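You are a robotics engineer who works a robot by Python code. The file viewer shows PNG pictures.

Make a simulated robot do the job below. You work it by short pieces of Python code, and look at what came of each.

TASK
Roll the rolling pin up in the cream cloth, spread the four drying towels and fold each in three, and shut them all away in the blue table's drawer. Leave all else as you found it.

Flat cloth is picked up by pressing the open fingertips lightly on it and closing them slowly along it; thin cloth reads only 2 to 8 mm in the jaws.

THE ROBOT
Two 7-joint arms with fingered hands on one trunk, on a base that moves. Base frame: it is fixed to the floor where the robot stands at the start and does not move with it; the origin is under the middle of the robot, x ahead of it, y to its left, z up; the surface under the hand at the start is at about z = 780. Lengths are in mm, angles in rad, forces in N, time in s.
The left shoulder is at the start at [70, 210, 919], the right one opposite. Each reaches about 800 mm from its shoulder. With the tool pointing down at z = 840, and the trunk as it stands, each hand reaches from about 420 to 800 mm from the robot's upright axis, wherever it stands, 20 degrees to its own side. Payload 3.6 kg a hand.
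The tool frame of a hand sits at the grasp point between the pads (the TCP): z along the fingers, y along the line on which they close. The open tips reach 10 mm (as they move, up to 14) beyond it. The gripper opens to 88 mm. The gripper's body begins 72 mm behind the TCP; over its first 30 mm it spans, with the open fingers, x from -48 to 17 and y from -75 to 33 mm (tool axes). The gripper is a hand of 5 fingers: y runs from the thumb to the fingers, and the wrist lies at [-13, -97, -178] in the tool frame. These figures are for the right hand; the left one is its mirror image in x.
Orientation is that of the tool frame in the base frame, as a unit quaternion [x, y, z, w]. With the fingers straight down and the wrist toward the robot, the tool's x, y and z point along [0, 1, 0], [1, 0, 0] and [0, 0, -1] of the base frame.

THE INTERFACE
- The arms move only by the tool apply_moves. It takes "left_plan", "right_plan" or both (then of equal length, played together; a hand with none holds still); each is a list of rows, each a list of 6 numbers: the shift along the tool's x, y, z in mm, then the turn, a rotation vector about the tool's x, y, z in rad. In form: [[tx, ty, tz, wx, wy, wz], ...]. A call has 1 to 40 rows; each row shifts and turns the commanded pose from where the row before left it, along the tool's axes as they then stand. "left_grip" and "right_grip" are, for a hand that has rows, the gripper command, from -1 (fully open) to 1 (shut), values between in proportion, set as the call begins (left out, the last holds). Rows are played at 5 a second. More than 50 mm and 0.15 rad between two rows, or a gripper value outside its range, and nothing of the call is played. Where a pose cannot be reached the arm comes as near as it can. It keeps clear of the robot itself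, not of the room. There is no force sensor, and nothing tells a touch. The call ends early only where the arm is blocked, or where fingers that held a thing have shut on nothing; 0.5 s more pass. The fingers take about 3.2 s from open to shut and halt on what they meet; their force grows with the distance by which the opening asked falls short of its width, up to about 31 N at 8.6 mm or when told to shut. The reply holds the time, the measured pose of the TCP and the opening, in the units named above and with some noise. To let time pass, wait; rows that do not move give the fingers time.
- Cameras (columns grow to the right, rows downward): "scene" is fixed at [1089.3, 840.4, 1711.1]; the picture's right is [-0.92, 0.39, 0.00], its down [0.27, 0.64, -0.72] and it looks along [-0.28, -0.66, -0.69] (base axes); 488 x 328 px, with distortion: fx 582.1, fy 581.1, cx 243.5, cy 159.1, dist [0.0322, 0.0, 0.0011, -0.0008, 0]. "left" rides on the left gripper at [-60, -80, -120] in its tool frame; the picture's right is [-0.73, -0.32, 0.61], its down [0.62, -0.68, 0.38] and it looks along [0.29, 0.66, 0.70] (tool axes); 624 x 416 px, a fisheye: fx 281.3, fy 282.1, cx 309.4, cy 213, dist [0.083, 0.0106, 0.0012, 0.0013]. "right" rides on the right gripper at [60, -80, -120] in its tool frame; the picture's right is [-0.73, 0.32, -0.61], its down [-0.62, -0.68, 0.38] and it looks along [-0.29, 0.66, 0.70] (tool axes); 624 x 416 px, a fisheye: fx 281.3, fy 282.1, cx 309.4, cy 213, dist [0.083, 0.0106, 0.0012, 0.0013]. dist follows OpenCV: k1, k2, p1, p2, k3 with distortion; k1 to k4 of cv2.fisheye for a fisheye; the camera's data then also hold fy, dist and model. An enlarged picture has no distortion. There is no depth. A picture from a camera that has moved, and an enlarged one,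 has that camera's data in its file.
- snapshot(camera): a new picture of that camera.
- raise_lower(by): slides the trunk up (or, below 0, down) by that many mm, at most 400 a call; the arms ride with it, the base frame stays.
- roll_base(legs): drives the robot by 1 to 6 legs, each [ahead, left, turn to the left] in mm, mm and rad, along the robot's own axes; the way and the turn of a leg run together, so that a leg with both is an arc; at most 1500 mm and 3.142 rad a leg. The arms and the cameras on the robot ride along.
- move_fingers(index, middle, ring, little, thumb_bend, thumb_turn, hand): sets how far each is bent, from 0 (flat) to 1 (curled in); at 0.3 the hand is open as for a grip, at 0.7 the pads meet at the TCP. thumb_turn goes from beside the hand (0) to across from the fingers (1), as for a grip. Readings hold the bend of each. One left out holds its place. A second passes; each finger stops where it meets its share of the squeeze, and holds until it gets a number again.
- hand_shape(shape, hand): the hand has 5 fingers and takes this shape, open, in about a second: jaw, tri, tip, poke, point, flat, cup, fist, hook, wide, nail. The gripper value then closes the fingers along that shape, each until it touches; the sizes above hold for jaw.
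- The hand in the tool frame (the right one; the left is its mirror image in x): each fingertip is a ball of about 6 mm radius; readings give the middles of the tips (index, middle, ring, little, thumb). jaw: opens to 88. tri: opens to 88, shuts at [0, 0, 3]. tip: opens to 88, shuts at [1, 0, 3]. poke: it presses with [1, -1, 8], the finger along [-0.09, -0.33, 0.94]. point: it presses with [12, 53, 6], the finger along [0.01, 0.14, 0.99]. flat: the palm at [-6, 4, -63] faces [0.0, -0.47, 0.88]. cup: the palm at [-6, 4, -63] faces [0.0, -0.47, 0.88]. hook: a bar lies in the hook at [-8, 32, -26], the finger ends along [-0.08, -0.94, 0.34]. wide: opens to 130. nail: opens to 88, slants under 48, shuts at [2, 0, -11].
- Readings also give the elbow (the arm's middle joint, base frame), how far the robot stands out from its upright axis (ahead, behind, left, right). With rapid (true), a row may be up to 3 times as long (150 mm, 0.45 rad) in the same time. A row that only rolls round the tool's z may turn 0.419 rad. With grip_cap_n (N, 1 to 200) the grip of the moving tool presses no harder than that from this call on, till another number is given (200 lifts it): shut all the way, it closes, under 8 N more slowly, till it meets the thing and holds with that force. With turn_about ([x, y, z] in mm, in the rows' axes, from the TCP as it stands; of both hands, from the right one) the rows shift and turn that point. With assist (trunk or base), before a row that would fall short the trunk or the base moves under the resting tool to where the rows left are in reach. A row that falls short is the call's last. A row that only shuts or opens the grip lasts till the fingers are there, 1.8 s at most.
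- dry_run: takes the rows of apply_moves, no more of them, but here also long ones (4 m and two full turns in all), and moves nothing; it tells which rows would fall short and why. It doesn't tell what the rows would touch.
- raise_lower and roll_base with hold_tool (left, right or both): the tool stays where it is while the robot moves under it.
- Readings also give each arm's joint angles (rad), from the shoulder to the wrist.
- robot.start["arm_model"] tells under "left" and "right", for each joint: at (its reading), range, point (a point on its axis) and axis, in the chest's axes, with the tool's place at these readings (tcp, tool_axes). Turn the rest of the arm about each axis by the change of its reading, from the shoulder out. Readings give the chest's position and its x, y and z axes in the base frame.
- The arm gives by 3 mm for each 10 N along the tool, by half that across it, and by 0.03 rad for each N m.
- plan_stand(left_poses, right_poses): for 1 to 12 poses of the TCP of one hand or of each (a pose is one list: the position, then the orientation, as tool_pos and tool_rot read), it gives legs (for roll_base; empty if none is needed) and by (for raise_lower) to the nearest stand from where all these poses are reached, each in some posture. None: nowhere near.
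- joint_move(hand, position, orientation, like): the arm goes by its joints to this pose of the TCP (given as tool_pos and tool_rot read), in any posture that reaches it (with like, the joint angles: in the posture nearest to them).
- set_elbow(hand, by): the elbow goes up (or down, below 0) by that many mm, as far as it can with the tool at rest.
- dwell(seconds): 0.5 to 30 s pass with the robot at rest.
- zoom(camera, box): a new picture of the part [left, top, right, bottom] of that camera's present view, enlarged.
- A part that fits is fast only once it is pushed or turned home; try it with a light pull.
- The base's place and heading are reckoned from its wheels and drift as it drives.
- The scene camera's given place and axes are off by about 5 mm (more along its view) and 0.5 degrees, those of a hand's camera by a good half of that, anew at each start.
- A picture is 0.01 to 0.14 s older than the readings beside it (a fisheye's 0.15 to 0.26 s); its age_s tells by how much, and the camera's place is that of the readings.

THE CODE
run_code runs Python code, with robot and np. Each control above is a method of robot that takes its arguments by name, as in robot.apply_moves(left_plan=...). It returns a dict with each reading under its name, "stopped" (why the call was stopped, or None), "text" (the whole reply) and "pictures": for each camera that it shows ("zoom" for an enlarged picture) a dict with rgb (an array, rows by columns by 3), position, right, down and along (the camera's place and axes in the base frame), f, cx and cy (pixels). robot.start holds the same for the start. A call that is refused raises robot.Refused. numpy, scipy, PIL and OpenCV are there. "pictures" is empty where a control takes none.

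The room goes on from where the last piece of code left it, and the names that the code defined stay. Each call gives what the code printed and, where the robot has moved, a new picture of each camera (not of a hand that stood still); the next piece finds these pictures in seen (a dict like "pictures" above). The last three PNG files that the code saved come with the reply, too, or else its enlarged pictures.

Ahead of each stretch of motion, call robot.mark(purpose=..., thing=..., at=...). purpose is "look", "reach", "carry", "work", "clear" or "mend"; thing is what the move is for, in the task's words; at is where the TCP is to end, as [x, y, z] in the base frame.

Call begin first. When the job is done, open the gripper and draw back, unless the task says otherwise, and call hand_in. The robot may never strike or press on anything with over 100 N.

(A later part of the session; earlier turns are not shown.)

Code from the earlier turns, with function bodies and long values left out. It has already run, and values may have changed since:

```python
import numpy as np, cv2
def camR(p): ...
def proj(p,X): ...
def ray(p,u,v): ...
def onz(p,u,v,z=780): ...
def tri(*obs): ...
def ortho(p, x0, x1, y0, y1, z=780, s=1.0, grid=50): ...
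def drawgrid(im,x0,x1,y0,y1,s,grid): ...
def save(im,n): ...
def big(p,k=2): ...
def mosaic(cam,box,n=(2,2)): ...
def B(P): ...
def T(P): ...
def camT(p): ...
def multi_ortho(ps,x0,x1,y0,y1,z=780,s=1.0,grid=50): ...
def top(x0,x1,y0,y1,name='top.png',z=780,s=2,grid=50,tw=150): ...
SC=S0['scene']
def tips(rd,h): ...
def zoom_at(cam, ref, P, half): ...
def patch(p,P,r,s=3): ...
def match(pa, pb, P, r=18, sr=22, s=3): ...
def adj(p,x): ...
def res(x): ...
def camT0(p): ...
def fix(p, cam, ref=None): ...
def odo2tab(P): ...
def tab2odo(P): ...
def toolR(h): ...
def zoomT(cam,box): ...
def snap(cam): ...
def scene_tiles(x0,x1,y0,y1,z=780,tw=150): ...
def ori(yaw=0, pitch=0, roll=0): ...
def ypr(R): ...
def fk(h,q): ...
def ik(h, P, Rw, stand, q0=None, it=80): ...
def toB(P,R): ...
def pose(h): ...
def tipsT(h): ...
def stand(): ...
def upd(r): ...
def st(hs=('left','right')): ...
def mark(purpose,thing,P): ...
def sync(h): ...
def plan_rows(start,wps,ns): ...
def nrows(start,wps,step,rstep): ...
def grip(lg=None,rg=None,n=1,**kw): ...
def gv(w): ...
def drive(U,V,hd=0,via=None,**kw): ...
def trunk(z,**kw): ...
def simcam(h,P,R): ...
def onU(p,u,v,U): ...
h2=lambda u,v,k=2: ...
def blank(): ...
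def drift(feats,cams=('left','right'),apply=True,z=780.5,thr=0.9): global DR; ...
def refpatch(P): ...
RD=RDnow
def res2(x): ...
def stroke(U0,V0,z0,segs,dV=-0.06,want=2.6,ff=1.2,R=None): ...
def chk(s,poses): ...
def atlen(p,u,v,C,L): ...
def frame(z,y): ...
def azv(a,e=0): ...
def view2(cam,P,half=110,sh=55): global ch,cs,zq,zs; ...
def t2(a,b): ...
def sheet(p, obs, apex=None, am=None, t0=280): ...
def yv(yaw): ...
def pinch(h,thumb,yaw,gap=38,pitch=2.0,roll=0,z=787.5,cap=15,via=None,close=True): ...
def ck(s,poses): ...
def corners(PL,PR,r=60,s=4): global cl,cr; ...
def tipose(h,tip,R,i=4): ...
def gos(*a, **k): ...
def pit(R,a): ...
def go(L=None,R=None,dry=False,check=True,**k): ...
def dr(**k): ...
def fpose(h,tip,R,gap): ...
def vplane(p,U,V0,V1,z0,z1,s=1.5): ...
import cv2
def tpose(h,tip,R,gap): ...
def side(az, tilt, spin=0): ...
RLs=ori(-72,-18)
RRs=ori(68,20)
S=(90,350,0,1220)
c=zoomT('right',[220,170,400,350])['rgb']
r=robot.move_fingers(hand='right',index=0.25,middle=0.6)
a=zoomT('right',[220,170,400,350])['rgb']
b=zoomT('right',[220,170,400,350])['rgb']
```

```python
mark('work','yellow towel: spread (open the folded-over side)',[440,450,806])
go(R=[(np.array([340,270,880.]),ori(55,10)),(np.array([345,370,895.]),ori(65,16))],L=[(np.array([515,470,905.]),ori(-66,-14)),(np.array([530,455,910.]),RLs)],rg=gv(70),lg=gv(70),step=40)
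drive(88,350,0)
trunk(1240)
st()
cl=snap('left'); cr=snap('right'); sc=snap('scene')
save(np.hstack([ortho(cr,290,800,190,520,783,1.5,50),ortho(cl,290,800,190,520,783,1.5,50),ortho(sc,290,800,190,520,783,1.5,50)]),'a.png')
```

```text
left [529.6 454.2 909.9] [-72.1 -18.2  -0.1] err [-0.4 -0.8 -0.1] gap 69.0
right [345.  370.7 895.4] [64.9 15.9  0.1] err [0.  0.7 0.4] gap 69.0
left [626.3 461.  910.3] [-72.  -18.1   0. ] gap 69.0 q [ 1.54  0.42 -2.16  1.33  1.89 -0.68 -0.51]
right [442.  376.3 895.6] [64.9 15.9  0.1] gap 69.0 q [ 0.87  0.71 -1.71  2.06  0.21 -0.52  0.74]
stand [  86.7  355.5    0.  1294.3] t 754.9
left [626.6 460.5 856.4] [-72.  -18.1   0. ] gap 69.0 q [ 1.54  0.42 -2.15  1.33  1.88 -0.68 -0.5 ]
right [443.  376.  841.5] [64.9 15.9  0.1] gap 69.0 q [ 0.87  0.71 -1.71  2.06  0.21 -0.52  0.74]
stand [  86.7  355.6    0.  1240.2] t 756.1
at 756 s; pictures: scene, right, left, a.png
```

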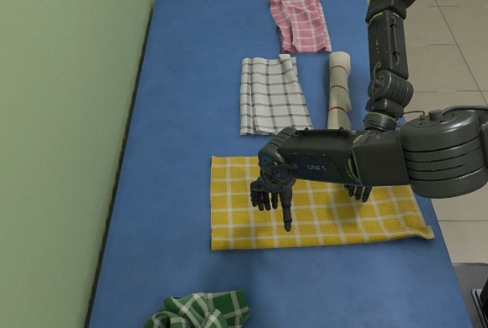

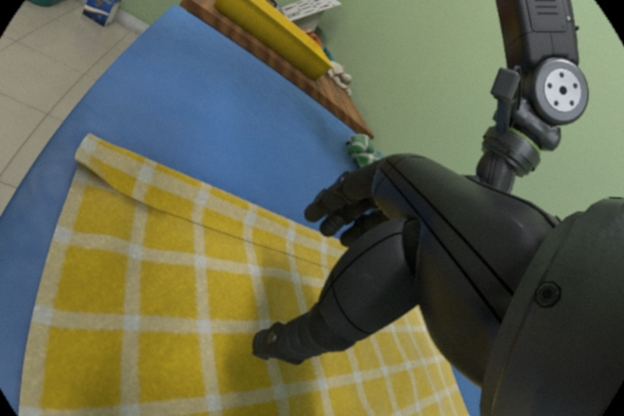

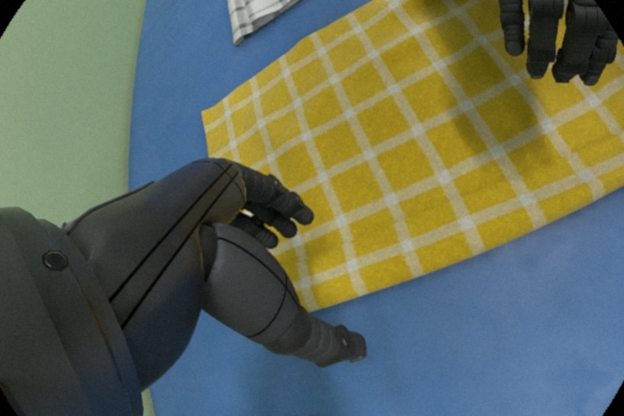

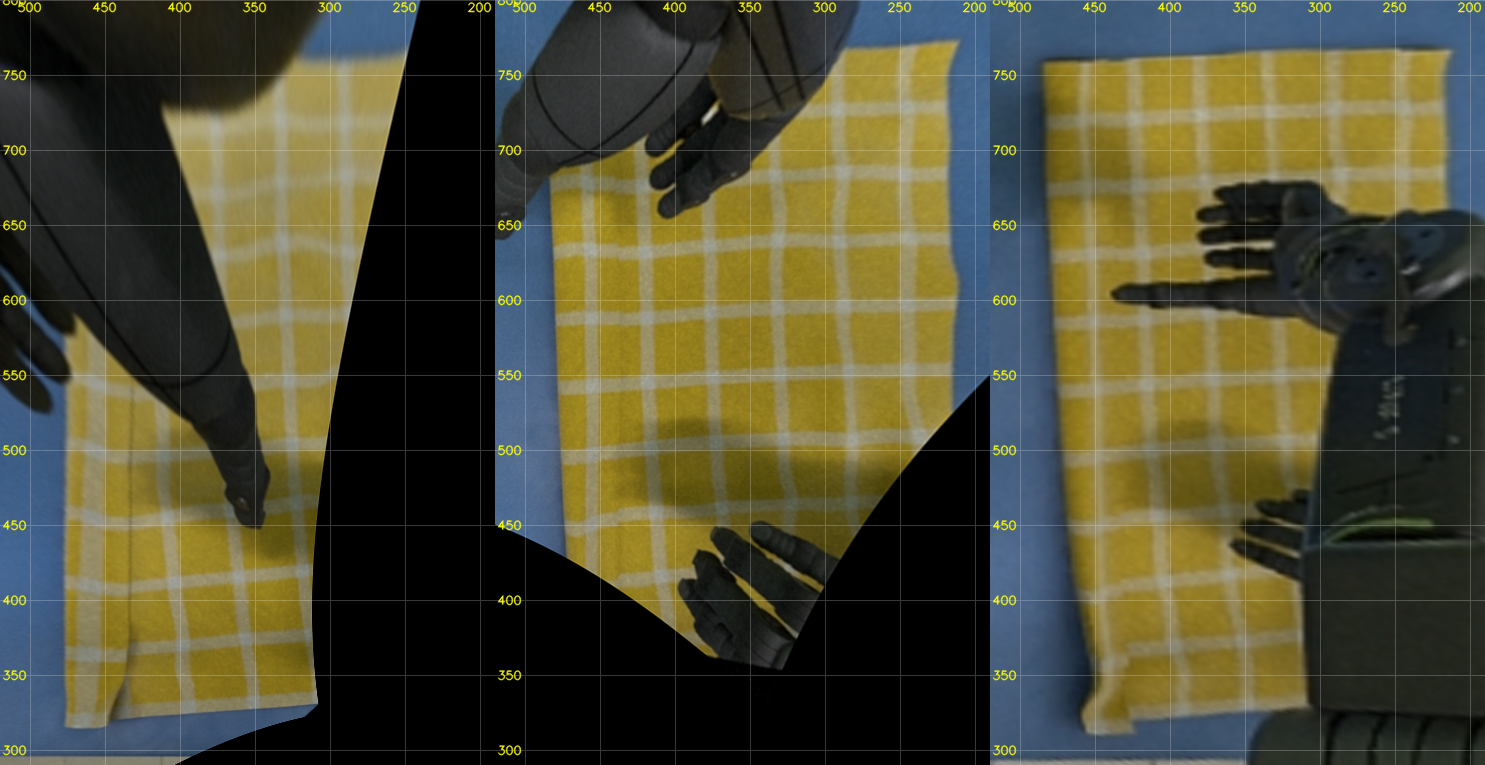

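```python
def LL(v,z=789.6,u=645): return fpose('left',[u,v,z],RLs,70)
def RRp(v,z=789.6,u=432): return tpose('right',[u,v,z],RRs,70)
go(L=[LL(416,812),LL(422,790)],R=[RRp(400,808),RRp(419,790)],step=20)
print(tipsT('left')[:3],tipsT('right')[4])
```

```text
left [630.9 457.9 805.4] [-72.  -18.1  -0.1] err [-0.4  0.4 -0.3] gap 69.0
right [446.1 454.6 805.7] [68.  20.2  0.1] err [-0.   0.7 -0.8] gap 69.0
[[638.235 421.119 789.755]
 [650.625 424.086 789.934]
 [664.452 428.468 792.826]] [431.396 418.73  789.516]
at 758 s; pictures: scene, right, left
```

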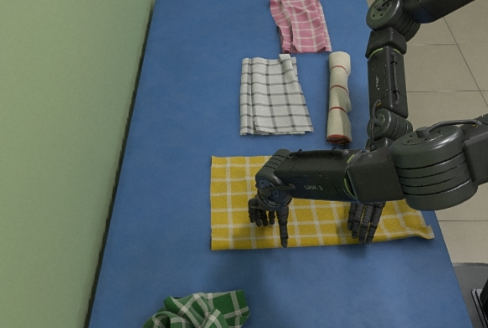

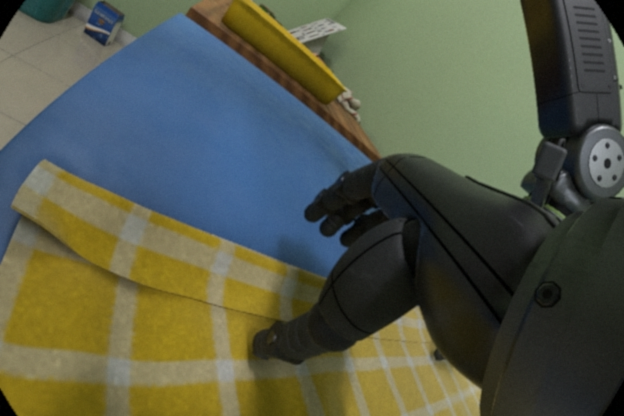

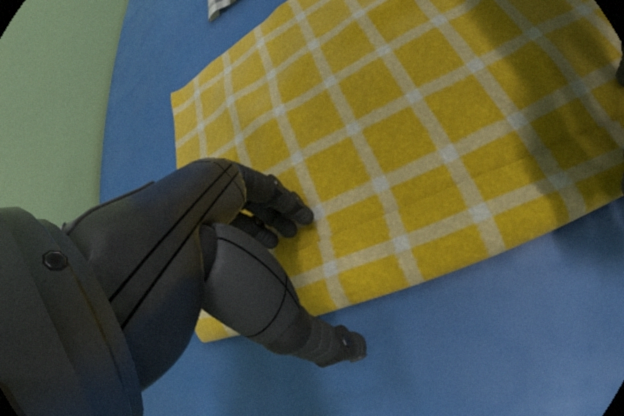

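```python
gos(L=[LL(462,789.3)],R=[RRp(459,789.3)],step=6)
print(tipsT('left')[:3],tipsT('right')[4])
a=zoomT('left',[230,150,450,370])['rgb']; b=zoomT('right',[170,200,390,416])['rgb']
save(np.hstack([a,b]),'a.png')
zs=zoom_at('scene',fix(SC,'scene'),[550,430,790],125); save(cv2.resize(zs['rgb'],None,fx=2,fy=2,interpolation=cv2.INTER_CUBIC),'b.png')
```

```text
left [631.9 498.1 804.2] [-72.  -18.   -0.1] err [ 0.6  0.6 -0.8] gap 69.0
right [445.9 493.6 805.2] [68.  20.1  0.1] err [-0.2 -0.3 -0.6] gap 69.0
[[639.27  461.247 788.639]
 [651.66  464.216 788.823]
 [665.484 468.605 791.716]] [431.185 457.671 789.086]
at 760 s; pictures: scene, right, left, a.png, b.png
```

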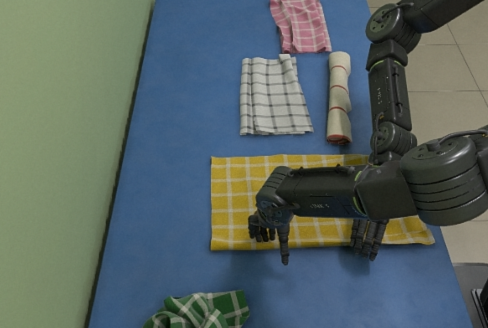

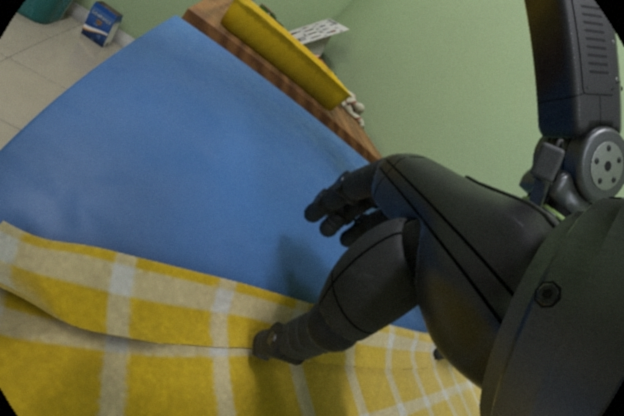

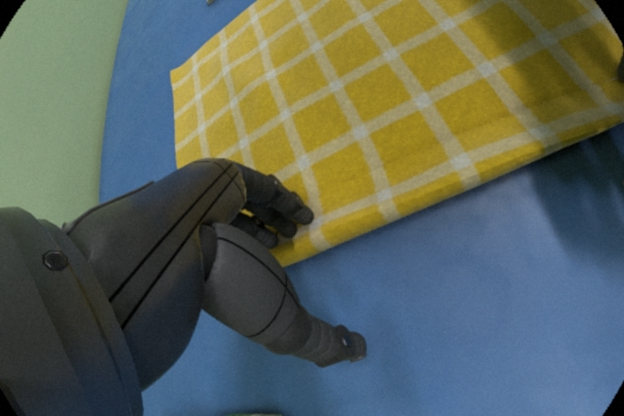

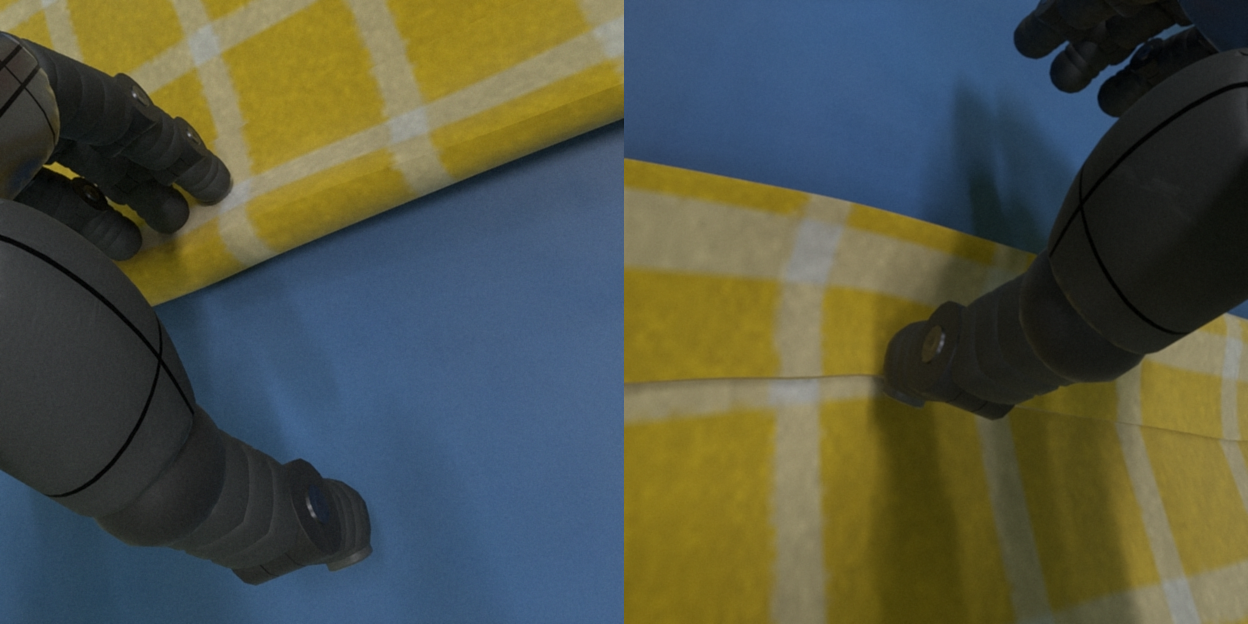

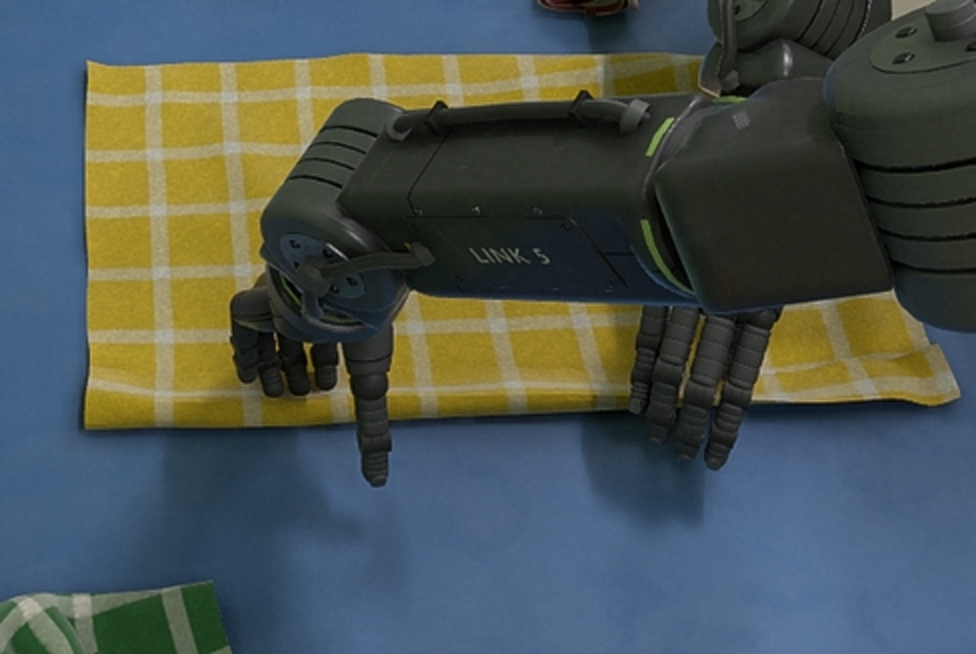

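```python
gos(L=[LL(494,789.3)],R=[RRp(490,789.0)],step=6)
print(tipsT('left')[:3],tipsT('right')[4])
a=zoomT('left',[230,150,450,370])['rgb']; b=zoomT('right',[170,200,390,416])['rgb']
save(np.hstack([a,b]),'a.png')
zs=zoom_at('scene',fix(SC,'scene'),[550,430,790],125); save(cv2.resize(zs['rgb'],None,fx=2,fy=2,interpolation=cv2.INTER_CUBIC),'b.png')
```

```text
left [631.8 529.8 804.2] [-72.  -18.1  -0.1] err [ 0.5  0.3 -0.8] gap 68.8
right [446.2 525.2 805.3] [68.  20.1  0.1] err [ 0.1  0.3 -0.2] gap 70.4
[[639.162 492.99  788.555]
 [651.552 495.957 788.734]
 [665.378 500.34  791.626]] [432.077 490.962 788.258]
at 762 s; pictures: scene, right, left, a.png, b.png
```

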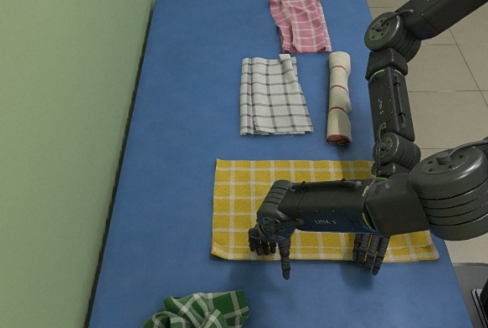

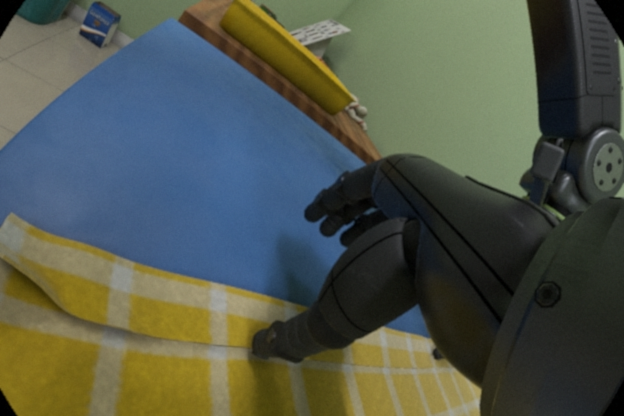

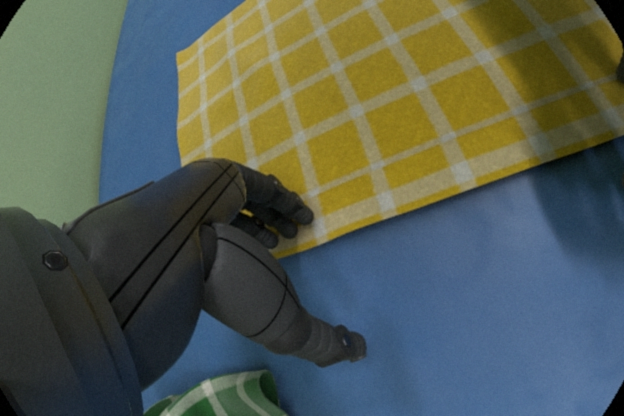

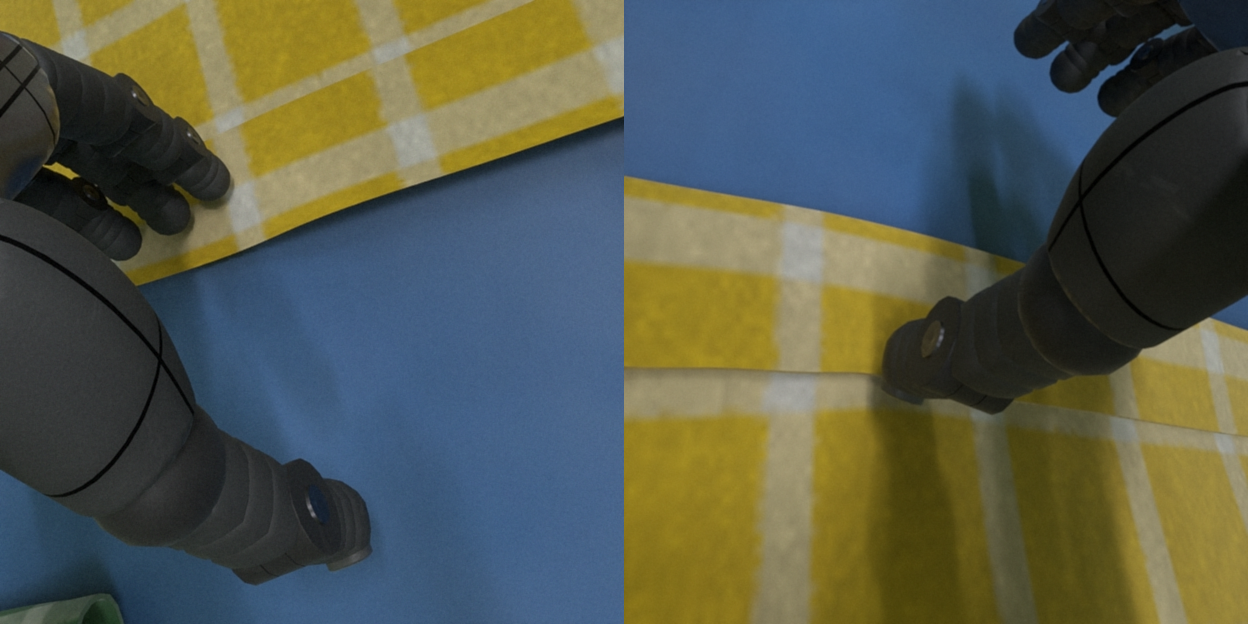

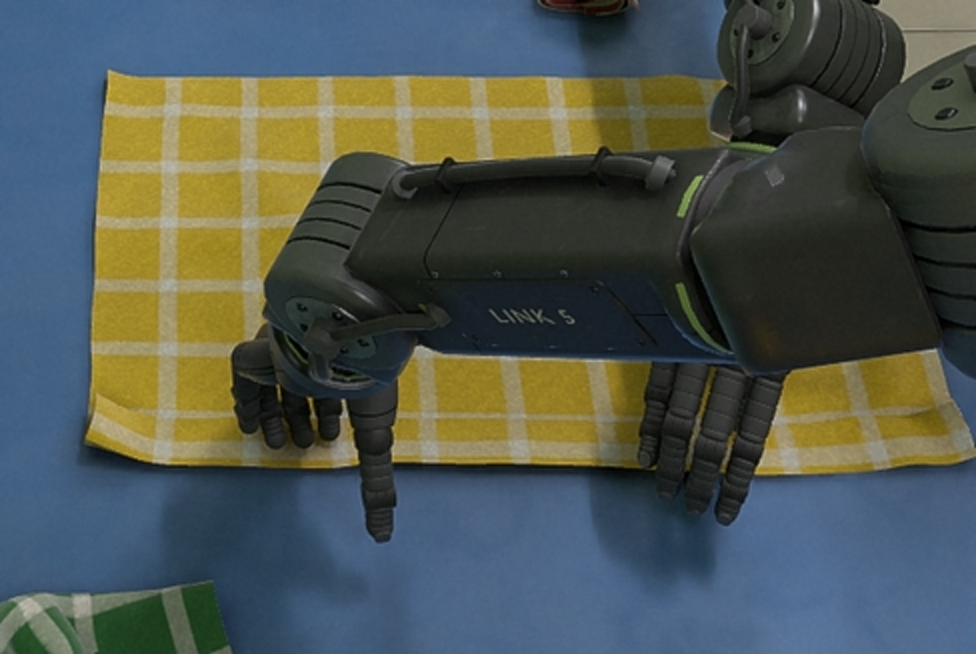

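```python
go(L=[LL(488,800),LL(470,845)],R=[RRp(484,800),RRp(455,845)],step=16,hold=2)
a=zoomT('left',[230,150,450,370])['rgb']; b=zoomT('right',[40,130,330,416])['rgb']
save(np.hstack([a,b]),'a.png')
zs=zoom_at('scene',fix(SC,'scene'),[550,430,790],125); save(cv2.resize(zs['rgb'],None,fx=2,fy=2,interpolation=cv2.INTER_CUBIC),'b.png')
```

```text
left [631.5 505.6 859.5] [-71.9 -18.1  -0.1] err [ 0.1  0.1 -1.2] gap 68.8
right [445.4 490.2 861.1] [68.1 20.2 -0. ] err [-0.7  0.3 -0.4] gap 71.3
at 764 s; pictures: scene, right, left, a.png, b.png
```

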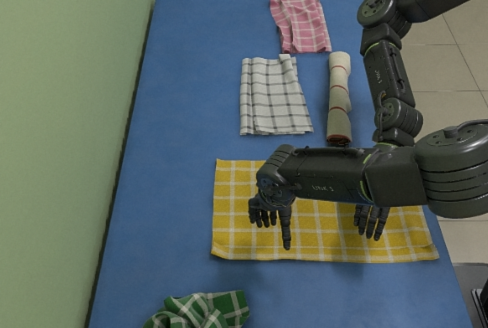

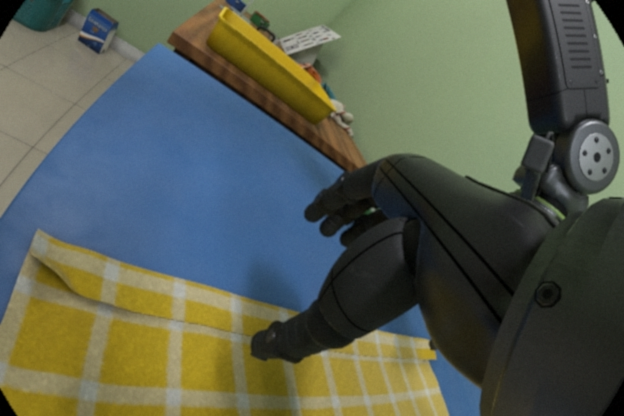

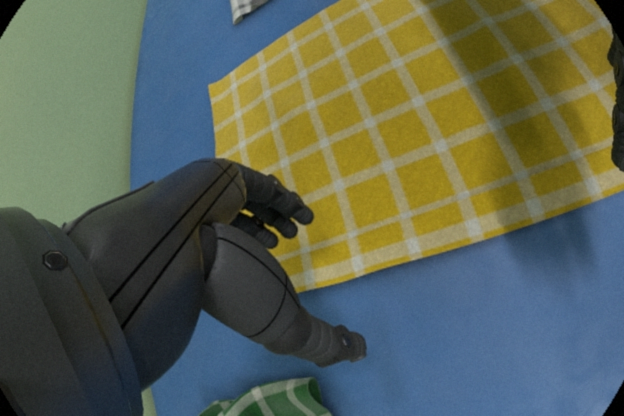

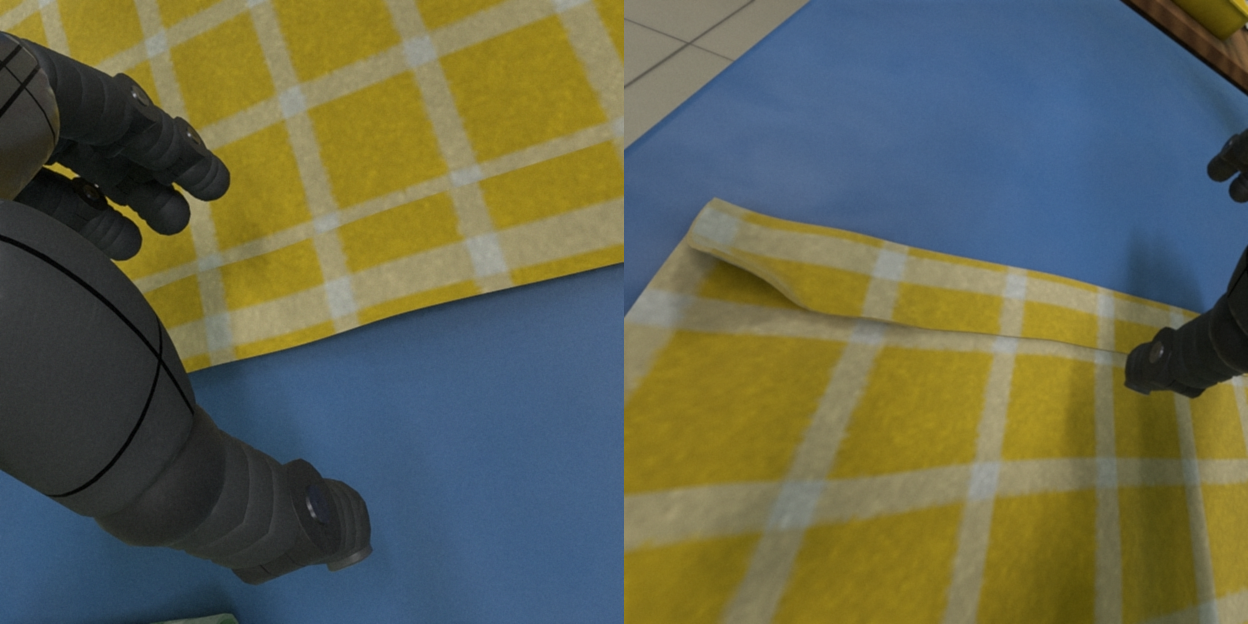

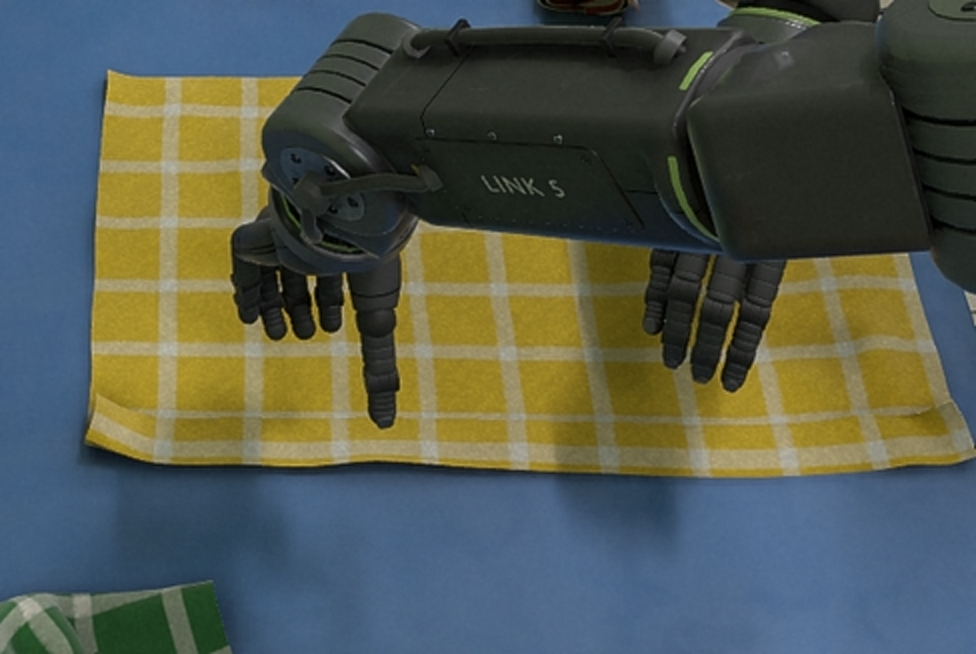

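```python
cr=snap('right')
zf=zoom_at('scene',fix(SC,'scene'),[735,495,790],28); zn=zoom_at('scene',fix(SC,'scene'),[345,510,790],28)
rf=zoomT('right',[380,310,460,390]); rn=zoomT('right',[10,210,130,330])
save(np.hstack([zf['rgb'],zn['rgb']]),'a.png'); save(np.hstack([rf['rgb'],rn['rgb']]),'b.png')
top(300,800,400,580,'c.png',z=782,s=2,grid=25)
```

```text
at 764 s; pictures: a.png, b.png, c.png
```

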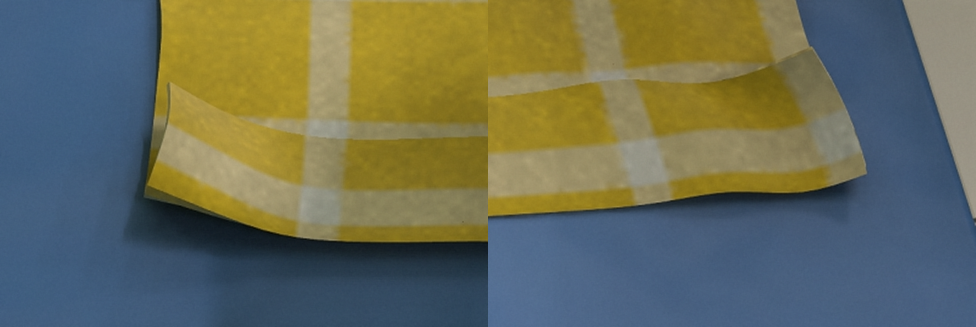

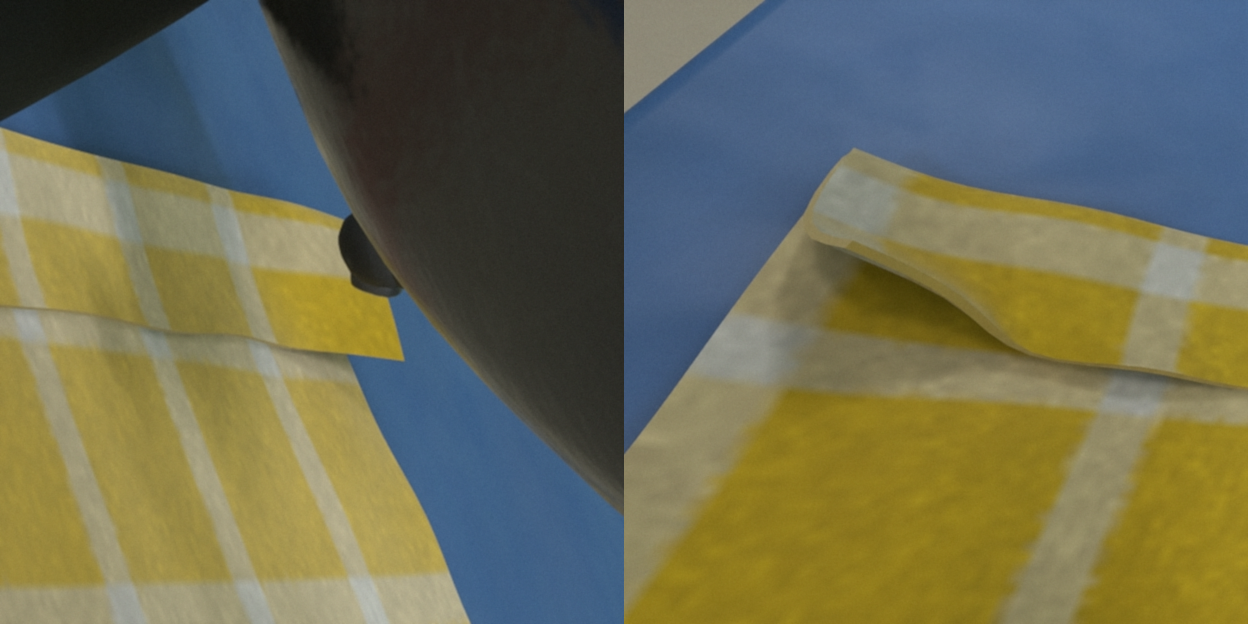

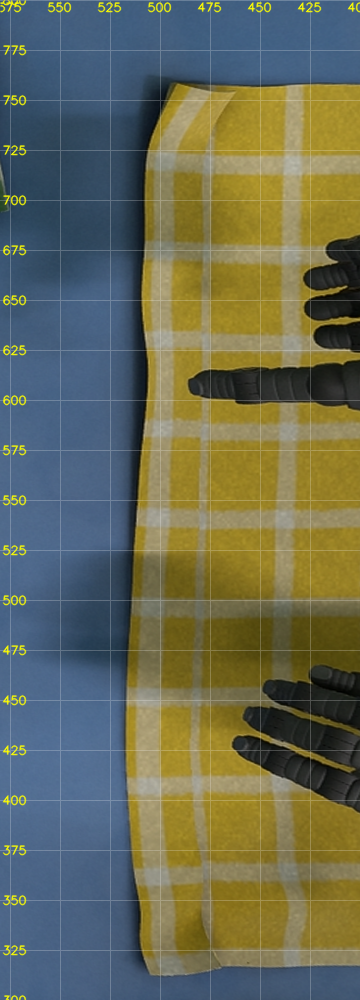

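```python
print('far corner',tri((zf,168,83),(rf,404,361)))
print('near corner',tri((zn,811-488,46),(rn,806-624,236)))
print('near crease',tri((zn,866-488,175),(rn,853-624,149)))
print('near edge 45',tri((zn,607-488,79),(rn,1140-624,370)))
```

```text
far corner (array([754.3, 471.3, 796.5]), [2.4, 2.4])
near corner (array([324.2, 486.6, 804. ]), [1.1, 1.1])
near crease (array([316.8, 511.2, 789.5]), [1.0, 1.0])
near edge 45 (array([366.3, 482.8, 787.4]), [0.4, 0.4])
at 764 s; pictures: none, as the robot has not moved
```

```python
RRs=ori(62,20)
def RRp(v,z=789.6,u=432): return tpose('right',[u,v,z],RRs,70)
go(R=[RRp(452,815,345),RRp(460,792.5,330)],L=[LL(450,860,690),LL(440,860,720)],step=25)
gos(R=[RRp(500,792.5,330),RRp(514,792.5,345),RRp(517,792.5,385)],step=7)
b=zoomT('right',[100,130,390,416])['rgb']
save(b,'a.png')
zs=zoom_at('scene',fix(SC,'scene'),[550,430,790],125); save(cv2.resize(zs['rgb'],None,fx=2,fy=2,interpolation=cv2.INTER_CUBIC),'b.png')
```

```text
left [707.3 475.4 875. ] [-72.  -18.1  -0.1] err [ 1.  -0.2 -0.7] gap 68.8
right [347.1 493.3 808.4] [62.  20.   0.2] err [-0.6  0.  -0.6] gap 71.3
right [403.1 549.8 808.4] [62.  19.9  0.1] err [ 0.4 -0.5 -0.6] gap 71.3
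at 770 s; pictures: scene, right, left, a.png, b.png
```

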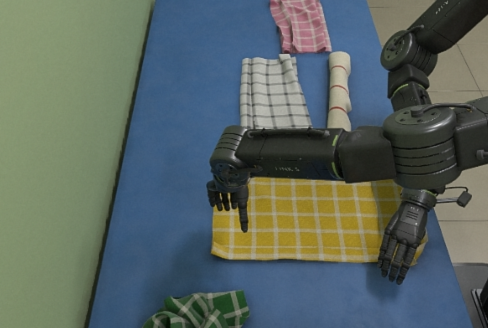

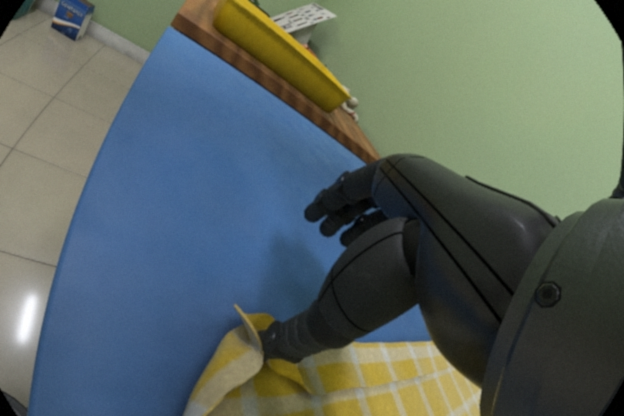

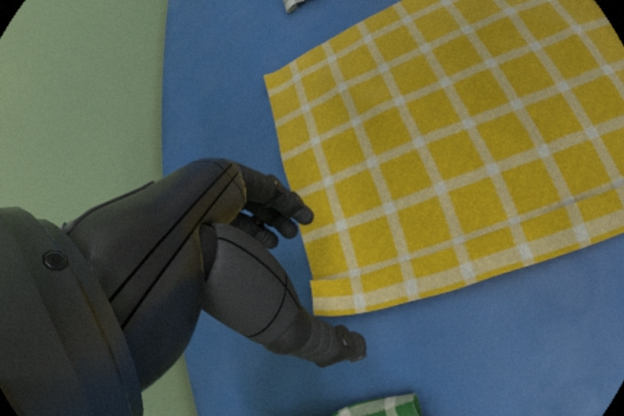

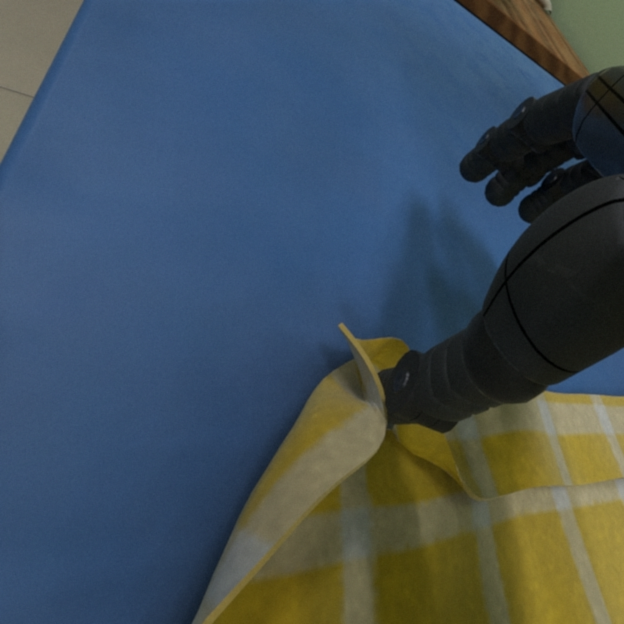

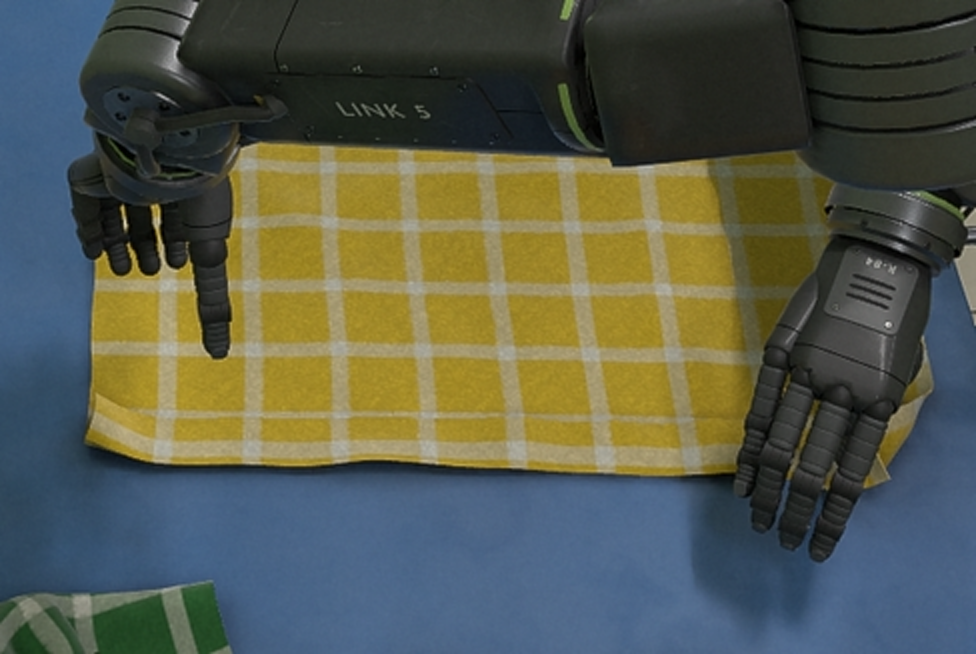

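```python
zn=zoom_at('scene',fix(SC,'scene'),[375,515,800],28); rn=zoomT('right',[200,280,330,410])
save(cv2.resize(zn['rgb'],None,fx=2,fy=2,interpolation=cv2.INTER_CUBIC),'a.png'); save(rn['rgb'],'b.png')
cl=snap('left')
lf=zoomT('left',[270,230,390,350]); save(lf['rgb'],'c.png')
print(tipsT('right'))
```

```text
[[416.876 587.336 819.256]
 [429.623 580.427 818.429]
 [440.73  572.964 822.254]
 [451.468 563.061 833.105]
 [384.434 515.771 790.875]]
at 770 s; pictures: a.png, b.png, c.png
```

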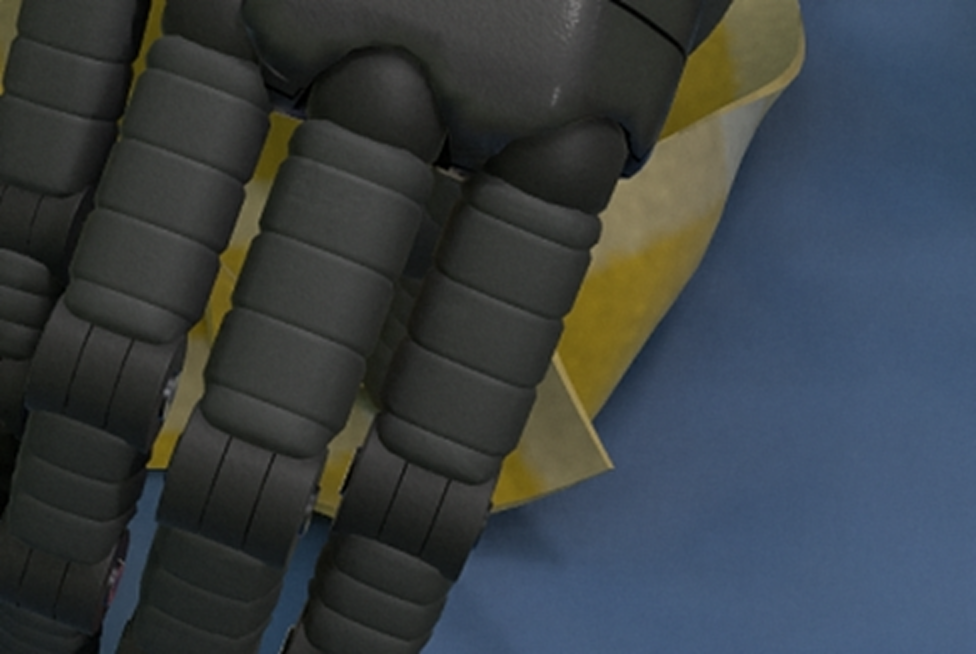

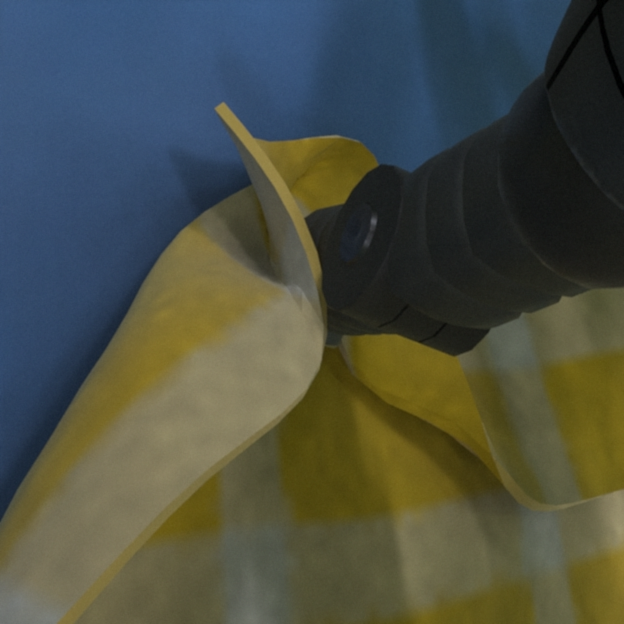

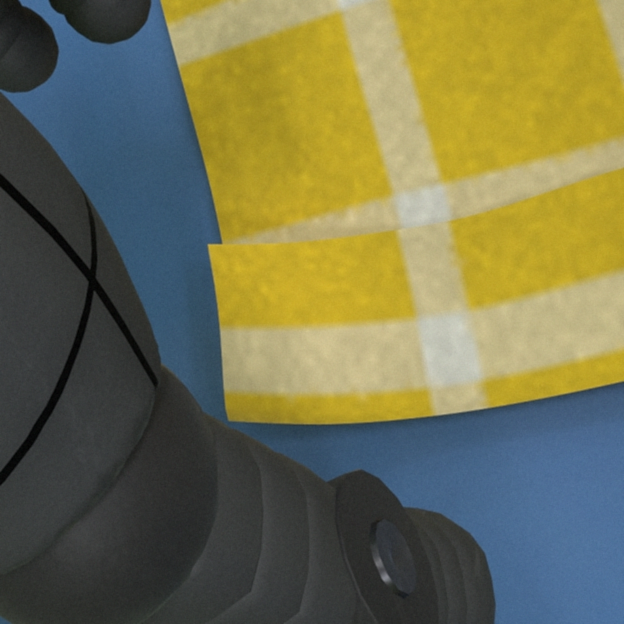

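```python
print(tri((zn,306,233),(rn,220,105)))
mark('mend','yellow towel: hem along the left side',[350,562,803])
gos(R=[RRp(523,795,360),RRp(528,793,336),RRp(530,786.8,331)],L=[LL(446,830,740),LL(450,800,749),LL(452,790,750)],step=9)
b=zoomT('right',[150,230,350,416])['rgb']; a=zoomT('left',[230,150,430,350])['rgb']
save(np.hstack([a,b]),'a.png')
print(tipsT('left')[:3],tipsT('right')[4])
```

```text
(array([365.2, 530.1, 798.3]), [0.7, 0.7])
DRY: left hand would fall short: row 5, 6, 7, 8, 9, 11 (row 5: the arm is stretched; short by 3.0 mm and 0.0 rad; the last pose is in reach with the trunk moved by -100.0 mm; with assist the robot looks for a place from which the rows are in reach)
left fingertips at the last pose, as now bent (base frame): [[850.0, 116.0, 789.0], [864.0, 115.0, 789.0], [878.0, 113.0, 792.0], [890.0, 107.0, 804.0], [863.0, 194.0, 816.0]]
right fingertips at the last pose, as now bent (base frame): [[561.0, 407.0, 814
Traceback (most recent call last):
  File "code287", line 3, in <module>
    gos(R=[RRp(523,795,360),RRp(528,793,336),RRp(530,786.8,331)],L=[LL(446,830,740),LL(450,800,749),LL(452,790,750)],step=9)
    ~~~^^^^^^^^^^^^^^^^^^^^^^^^^^^^^^^^^^^^^^^^^^^^^^^^^^^^^^^^^^^^^^^^^^^^^^^^^^^^^^^^^^^^^^^^^^^^^^^^^^^^^^^^^^^^^^^^^^^^^
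  File "code154", line 4, in gos
    try: return go(*a,**k)
                ~~^^^^^^^^
  File "code164", line 10, in go
    print('DRY:',r['text'][:500]); raise ValueError('not in reach')
                                   ^^^^^^^^^^^^^^^^^^^^^^^^^^^^^^^^
ValueError: not in reach
at 770 s; pictures: scene
```

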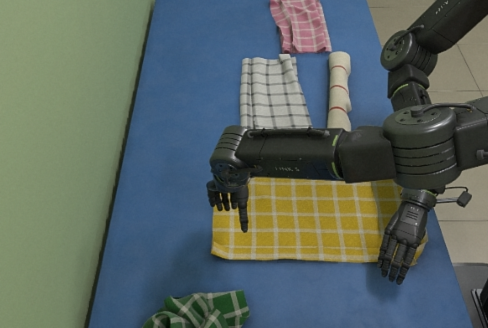

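```python
trunk(1150,hold_tool='both')
gos(R=[RRp(523,795,360),RRp(528,793,336),RRp(530,786.8,331)],L=[LL(446,830,740),LL(450,800,749),LL(452,790,750)],step=10)
b=zoomT('right',[150,230,350,416])['rgb']; a=zoomT('left',[230,150,430,350])['rgb']
save(np.hstack([a,b]),'a.png')
print(tipsT('left')[:3],tipsT('right')[4])
```

```text
left [736.3 486.4 804.3] [-72.  -18.1   0. ] err [-0.  -1.1 -1.4] gap 68.8
right [348.7 563.3 804.6] [61.8 19.8 -0.2] err [0.  0.1 1.3] gap 69.9
[[743.675 449.575 788.642]
 [756.066 452.538 788.847]
 [769.888 456.914 791.767]] [331.051 529.737 787.195]
at 775 s; pictures: scene, right, left, a.png
```

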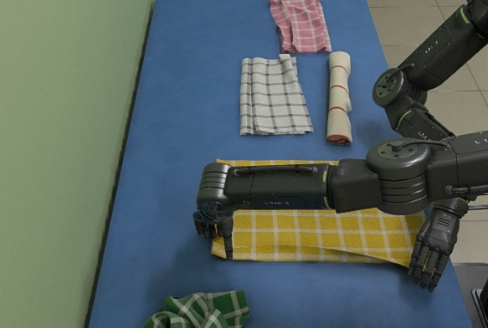

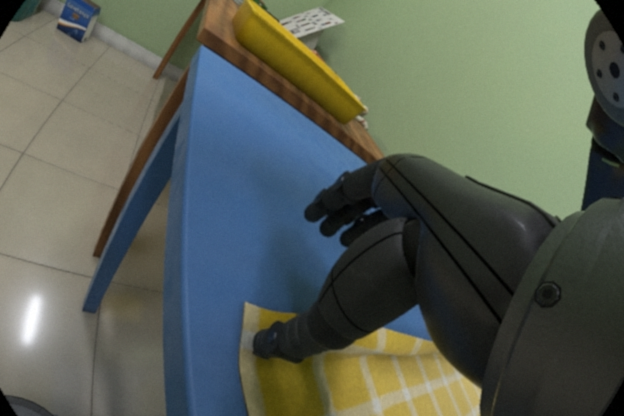

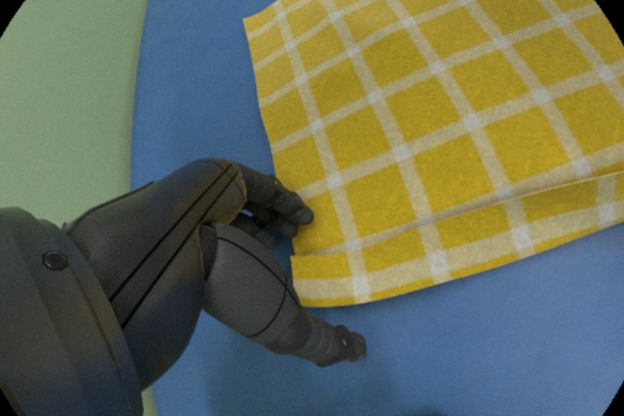

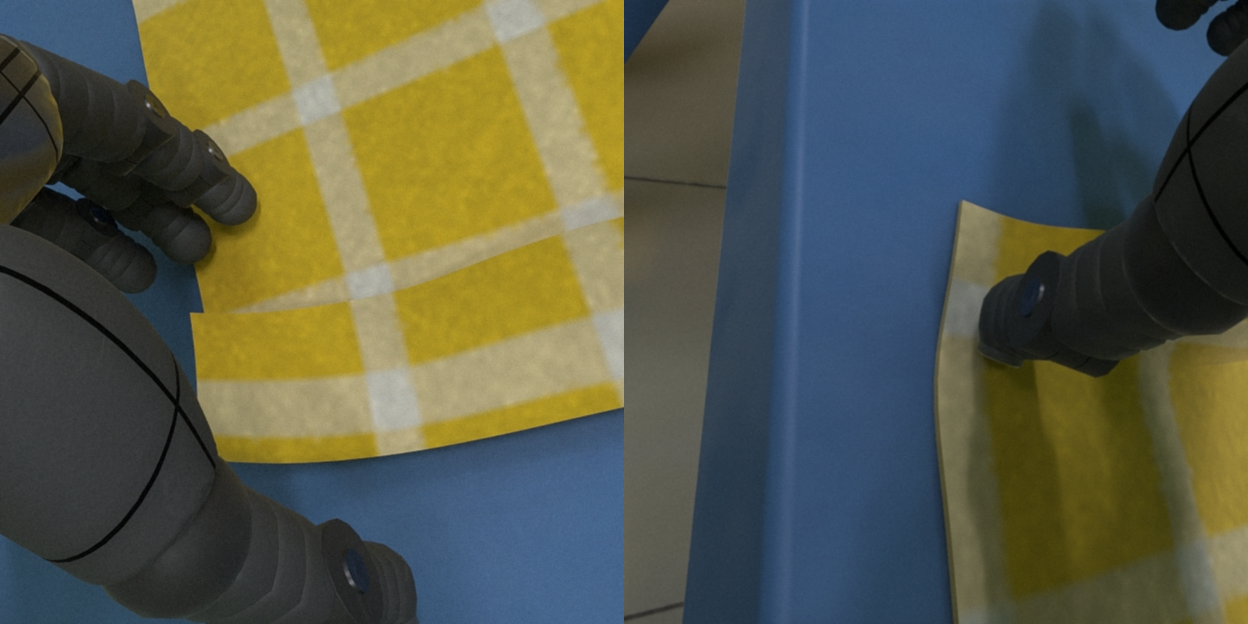

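```python
gos(L=[LL(478,790.5,750),LL(496,798,750),LL(514,797,751),LL(526,792,752)],step=7)
a=zoomT('left',[230,150,450,370])['rgb']
save(a,'a.png')
zs=zoom_at('scene',fix(SC,'scene'),[550,430,790],125); save(cv2.resize(zs['rgb'],None,fx=2,fy=2,interpolation=cv2.INTER_CUBIC),'b.png')
```

```text
left [737.9 561.2 806.7] [-72.  -18.   -0.1] err [-0.4 -0.3 -1. ] gap 68.8
at 778 s; pictures: scene, left, a.png, b.png
```

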